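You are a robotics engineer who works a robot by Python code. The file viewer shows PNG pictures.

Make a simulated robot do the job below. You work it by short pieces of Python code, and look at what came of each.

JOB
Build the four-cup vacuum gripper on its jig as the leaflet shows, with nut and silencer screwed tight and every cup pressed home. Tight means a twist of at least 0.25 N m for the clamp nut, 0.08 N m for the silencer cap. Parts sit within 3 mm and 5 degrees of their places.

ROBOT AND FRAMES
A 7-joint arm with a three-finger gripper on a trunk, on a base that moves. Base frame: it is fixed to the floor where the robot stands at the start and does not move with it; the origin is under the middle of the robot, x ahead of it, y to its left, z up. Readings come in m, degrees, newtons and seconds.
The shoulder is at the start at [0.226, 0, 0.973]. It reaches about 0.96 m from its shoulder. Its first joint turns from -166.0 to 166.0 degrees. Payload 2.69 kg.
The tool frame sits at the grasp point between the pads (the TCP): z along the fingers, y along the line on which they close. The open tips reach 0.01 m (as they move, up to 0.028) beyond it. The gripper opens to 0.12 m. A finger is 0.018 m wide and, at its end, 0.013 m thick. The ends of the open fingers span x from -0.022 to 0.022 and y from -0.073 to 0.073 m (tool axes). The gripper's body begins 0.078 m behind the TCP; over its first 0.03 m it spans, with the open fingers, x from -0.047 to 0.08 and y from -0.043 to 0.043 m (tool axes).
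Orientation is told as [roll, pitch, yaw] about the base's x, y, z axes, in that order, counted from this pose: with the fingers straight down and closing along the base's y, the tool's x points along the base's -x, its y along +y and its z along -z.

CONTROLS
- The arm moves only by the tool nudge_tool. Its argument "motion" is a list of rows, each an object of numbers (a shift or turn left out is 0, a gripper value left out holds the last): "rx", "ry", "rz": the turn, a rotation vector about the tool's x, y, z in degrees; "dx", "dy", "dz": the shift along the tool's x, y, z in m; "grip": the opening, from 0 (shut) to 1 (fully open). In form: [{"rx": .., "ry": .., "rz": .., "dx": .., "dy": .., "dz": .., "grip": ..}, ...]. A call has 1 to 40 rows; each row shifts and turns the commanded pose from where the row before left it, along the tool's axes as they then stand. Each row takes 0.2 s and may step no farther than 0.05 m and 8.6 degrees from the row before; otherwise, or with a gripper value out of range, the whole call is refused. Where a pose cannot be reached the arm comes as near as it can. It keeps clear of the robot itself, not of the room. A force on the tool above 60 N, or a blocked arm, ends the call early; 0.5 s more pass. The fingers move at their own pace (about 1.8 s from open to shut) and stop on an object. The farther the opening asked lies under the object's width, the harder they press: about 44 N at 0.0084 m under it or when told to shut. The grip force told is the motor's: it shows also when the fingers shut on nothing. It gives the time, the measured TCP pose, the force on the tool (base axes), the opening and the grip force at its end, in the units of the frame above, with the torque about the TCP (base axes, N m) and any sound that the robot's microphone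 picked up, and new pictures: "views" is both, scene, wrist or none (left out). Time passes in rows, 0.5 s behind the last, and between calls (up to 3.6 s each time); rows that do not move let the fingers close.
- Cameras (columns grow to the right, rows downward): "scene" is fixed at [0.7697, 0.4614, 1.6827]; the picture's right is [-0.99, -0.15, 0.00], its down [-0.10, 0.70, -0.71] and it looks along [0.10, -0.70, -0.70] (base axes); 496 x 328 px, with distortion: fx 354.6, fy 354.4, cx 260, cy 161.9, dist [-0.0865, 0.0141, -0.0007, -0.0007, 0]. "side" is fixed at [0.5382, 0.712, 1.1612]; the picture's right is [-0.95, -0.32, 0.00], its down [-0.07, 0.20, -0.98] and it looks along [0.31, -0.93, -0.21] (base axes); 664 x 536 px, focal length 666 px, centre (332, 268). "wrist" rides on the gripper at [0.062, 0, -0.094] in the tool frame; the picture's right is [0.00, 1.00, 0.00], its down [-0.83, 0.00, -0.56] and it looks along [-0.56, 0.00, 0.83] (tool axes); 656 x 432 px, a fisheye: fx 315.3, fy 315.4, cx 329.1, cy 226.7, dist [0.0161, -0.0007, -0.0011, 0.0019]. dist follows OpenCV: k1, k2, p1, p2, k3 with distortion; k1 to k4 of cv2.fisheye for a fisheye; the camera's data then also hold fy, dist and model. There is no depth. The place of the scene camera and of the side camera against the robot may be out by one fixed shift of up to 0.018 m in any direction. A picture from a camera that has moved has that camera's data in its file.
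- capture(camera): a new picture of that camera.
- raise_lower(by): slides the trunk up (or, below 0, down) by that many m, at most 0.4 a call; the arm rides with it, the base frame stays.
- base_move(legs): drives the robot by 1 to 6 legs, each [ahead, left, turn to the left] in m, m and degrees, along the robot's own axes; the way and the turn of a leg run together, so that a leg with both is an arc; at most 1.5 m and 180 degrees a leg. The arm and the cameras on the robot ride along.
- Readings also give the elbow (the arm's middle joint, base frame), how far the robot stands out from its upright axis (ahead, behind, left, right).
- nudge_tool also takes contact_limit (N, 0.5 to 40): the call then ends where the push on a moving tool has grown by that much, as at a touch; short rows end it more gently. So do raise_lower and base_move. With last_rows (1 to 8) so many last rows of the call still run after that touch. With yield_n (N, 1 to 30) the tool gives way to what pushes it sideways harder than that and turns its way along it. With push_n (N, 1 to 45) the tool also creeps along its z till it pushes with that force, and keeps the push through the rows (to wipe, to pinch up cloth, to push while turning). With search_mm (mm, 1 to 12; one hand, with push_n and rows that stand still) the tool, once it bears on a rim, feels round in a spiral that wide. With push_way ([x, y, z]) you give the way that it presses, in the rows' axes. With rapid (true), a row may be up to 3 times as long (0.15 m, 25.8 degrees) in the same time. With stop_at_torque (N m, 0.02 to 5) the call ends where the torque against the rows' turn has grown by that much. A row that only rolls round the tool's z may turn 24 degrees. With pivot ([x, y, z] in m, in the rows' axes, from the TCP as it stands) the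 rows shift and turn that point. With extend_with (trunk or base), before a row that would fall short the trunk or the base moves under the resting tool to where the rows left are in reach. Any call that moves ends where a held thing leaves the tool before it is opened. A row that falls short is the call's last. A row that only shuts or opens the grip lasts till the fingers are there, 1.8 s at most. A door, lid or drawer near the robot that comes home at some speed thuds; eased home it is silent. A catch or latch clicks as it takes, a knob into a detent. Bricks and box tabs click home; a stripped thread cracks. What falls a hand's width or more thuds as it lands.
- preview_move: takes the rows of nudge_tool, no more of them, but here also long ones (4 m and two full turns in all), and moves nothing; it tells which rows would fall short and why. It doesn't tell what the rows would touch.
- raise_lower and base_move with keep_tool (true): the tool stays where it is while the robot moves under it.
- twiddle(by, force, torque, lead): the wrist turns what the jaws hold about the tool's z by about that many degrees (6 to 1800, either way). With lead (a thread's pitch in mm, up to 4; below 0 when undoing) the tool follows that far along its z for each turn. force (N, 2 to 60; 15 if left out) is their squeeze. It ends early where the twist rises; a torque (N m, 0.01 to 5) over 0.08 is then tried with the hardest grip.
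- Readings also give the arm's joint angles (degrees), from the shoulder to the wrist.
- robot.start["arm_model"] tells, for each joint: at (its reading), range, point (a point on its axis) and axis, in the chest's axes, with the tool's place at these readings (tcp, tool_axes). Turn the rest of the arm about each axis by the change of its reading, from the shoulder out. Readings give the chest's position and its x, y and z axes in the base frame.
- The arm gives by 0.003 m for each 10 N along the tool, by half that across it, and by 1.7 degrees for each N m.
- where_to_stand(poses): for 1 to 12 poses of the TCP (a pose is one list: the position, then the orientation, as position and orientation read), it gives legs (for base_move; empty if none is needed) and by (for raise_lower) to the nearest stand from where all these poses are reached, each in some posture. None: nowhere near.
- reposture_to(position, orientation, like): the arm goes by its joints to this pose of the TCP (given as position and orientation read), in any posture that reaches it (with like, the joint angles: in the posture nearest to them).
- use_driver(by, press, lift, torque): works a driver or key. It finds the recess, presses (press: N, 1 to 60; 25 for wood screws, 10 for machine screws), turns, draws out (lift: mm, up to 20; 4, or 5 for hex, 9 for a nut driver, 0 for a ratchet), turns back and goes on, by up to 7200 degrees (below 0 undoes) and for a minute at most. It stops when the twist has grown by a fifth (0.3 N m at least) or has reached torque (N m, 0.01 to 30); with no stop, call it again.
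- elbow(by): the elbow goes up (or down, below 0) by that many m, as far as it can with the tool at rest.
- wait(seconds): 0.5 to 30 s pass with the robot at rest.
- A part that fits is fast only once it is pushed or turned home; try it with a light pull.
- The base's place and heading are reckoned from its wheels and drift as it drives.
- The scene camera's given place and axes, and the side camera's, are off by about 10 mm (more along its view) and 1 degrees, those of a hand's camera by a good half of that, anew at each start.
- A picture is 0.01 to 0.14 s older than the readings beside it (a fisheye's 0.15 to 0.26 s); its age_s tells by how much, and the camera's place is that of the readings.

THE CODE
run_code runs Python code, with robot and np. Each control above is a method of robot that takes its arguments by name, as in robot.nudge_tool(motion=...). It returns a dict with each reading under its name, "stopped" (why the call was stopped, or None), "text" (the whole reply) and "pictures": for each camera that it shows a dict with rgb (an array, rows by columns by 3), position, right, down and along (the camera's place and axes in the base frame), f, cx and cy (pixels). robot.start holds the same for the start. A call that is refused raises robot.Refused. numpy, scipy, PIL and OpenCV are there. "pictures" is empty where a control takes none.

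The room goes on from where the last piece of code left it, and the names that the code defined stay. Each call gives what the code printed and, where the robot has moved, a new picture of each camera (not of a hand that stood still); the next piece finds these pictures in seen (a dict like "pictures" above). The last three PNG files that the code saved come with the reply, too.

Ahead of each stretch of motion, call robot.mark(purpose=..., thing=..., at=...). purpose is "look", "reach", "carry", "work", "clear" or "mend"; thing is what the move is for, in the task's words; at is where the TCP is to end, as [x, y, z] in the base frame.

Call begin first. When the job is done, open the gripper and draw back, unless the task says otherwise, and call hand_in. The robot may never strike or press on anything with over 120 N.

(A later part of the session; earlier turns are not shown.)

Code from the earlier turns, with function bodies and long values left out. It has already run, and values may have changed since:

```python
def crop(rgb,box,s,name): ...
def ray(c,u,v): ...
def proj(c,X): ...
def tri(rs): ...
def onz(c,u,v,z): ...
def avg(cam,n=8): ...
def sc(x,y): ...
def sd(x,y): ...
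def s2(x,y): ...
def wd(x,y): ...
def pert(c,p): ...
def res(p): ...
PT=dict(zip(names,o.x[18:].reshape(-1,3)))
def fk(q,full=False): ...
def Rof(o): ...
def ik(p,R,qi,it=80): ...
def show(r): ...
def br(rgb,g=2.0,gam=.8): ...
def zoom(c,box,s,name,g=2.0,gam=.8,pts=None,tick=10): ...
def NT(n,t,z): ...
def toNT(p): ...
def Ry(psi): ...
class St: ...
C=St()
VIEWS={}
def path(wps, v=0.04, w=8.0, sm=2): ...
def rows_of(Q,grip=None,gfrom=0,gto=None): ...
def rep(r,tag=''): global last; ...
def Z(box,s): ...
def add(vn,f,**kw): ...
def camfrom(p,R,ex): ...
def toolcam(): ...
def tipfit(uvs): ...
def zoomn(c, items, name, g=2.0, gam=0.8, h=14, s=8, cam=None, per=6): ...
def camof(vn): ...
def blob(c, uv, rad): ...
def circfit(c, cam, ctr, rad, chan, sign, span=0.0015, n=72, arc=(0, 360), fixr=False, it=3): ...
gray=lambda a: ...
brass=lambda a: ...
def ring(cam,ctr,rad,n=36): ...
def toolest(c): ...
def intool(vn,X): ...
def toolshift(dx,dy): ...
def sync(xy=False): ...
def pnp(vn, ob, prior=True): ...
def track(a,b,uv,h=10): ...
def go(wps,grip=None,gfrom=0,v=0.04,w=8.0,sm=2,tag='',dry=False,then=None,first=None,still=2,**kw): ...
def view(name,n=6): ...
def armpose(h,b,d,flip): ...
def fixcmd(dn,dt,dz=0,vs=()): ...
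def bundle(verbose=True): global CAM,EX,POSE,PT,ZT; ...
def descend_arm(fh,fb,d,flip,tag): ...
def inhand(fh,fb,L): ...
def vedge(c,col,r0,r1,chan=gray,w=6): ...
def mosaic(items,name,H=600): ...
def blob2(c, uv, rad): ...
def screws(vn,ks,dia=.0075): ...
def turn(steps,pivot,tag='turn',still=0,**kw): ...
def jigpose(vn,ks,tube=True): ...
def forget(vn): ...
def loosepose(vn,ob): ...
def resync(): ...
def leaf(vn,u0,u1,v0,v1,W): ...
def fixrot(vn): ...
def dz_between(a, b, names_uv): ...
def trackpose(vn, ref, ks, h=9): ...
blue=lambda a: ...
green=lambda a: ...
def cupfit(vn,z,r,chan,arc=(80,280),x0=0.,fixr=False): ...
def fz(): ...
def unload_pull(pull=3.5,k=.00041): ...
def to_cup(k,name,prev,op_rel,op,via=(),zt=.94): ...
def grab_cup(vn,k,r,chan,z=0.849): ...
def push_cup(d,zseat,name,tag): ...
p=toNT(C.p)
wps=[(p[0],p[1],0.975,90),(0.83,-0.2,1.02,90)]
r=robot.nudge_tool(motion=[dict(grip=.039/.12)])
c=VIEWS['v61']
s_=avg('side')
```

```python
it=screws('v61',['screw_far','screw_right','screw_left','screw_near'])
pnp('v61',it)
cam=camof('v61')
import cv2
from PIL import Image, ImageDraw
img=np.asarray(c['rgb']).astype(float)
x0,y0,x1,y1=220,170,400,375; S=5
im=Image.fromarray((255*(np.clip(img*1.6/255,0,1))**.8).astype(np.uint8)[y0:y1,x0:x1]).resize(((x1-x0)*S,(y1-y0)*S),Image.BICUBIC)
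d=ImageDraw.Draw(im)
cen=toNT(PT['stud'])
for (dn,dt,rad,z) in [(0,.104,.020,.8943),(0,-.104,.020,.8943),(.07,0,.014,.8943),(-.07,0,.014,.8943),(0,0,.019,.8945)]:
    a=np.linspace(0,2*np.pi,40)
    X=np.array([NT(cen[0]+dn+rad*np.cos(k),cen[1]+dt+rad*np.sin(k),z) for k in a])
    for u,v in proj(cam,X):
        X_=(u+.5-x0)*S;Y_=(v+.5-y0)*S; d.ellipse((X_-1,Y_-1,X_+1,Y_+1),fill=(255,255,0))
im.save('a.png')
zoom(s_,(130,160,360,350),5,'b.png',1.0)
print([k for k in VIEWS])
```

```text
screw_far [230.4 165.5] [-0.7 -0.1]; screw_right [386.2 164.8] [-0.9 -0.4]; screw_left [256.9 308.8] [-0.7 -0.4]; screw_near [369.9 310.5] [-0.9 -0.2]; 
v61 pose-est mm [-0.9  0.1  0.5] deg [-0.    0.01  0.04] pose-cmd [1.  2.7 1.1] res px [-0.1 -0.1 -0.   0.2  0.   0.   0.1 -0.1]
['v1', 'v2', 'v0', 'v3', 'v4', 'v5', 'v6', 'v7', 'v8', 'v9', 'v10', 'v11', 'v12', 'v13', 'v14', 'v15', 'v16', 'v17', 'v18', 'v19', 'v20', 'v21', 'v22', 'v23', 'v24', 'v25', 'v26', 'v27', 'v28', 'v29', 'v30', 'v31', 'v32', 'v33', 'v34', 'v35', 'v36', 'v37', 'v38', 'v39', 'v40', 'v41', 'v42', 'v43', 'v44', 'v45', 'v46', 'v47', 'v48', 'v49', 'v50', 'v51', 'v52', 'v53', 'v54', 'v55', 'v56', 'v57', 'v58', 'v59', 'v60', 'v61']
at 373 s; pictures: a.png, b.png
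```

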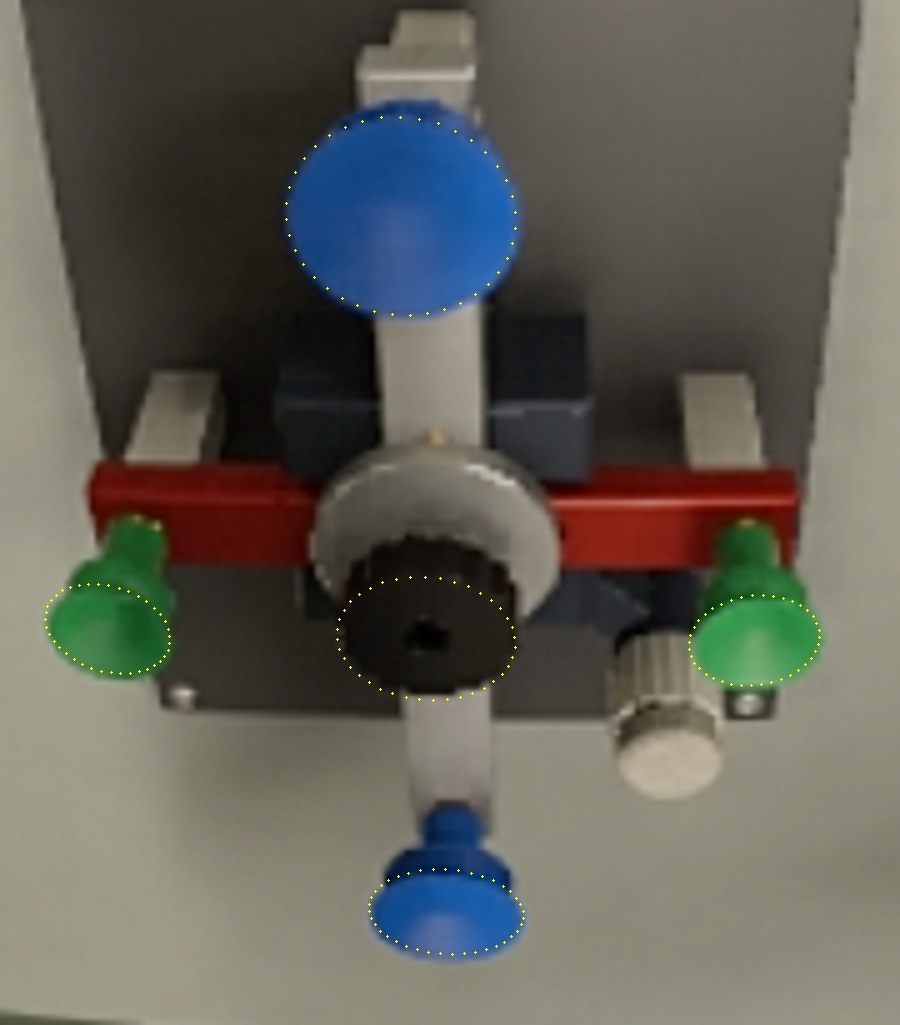

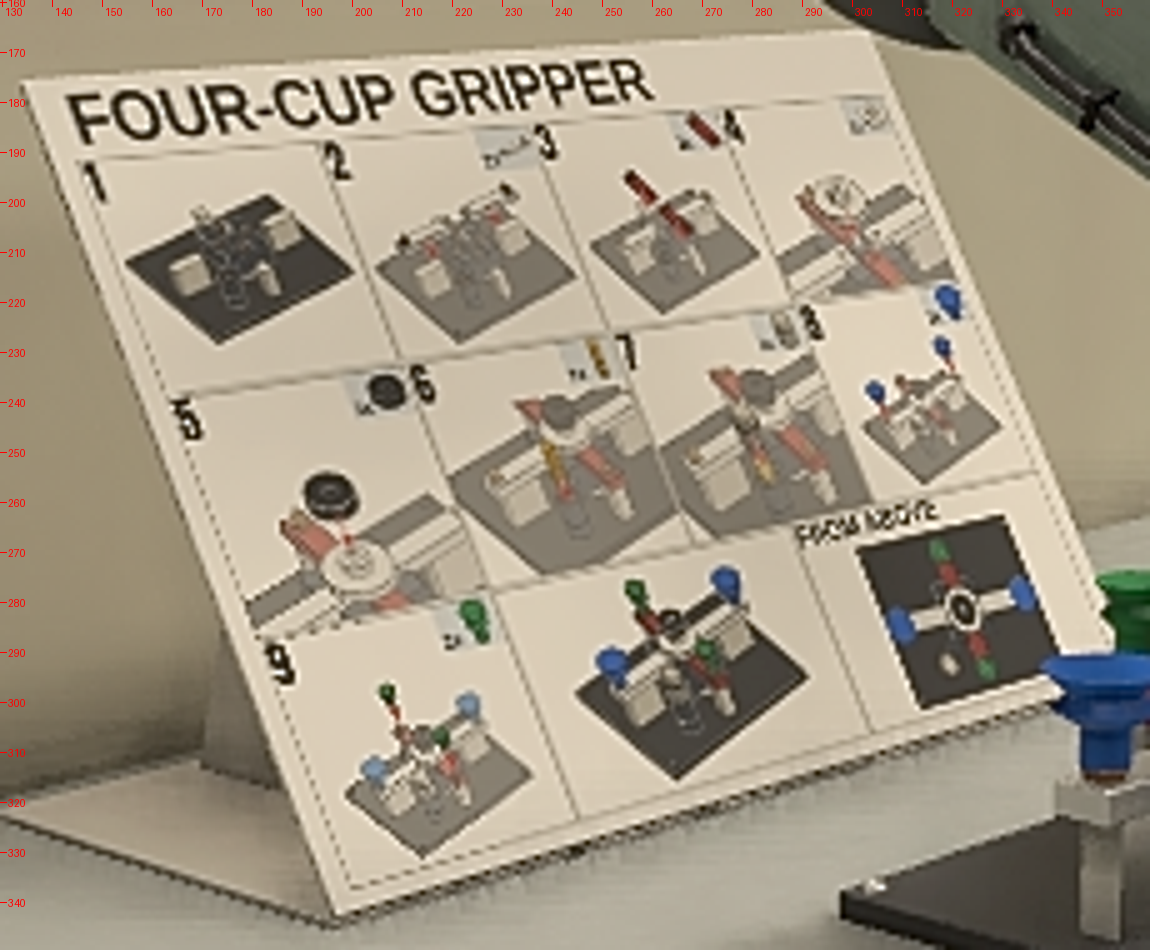

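Request:
hand_in()

```text
Handed in.
```

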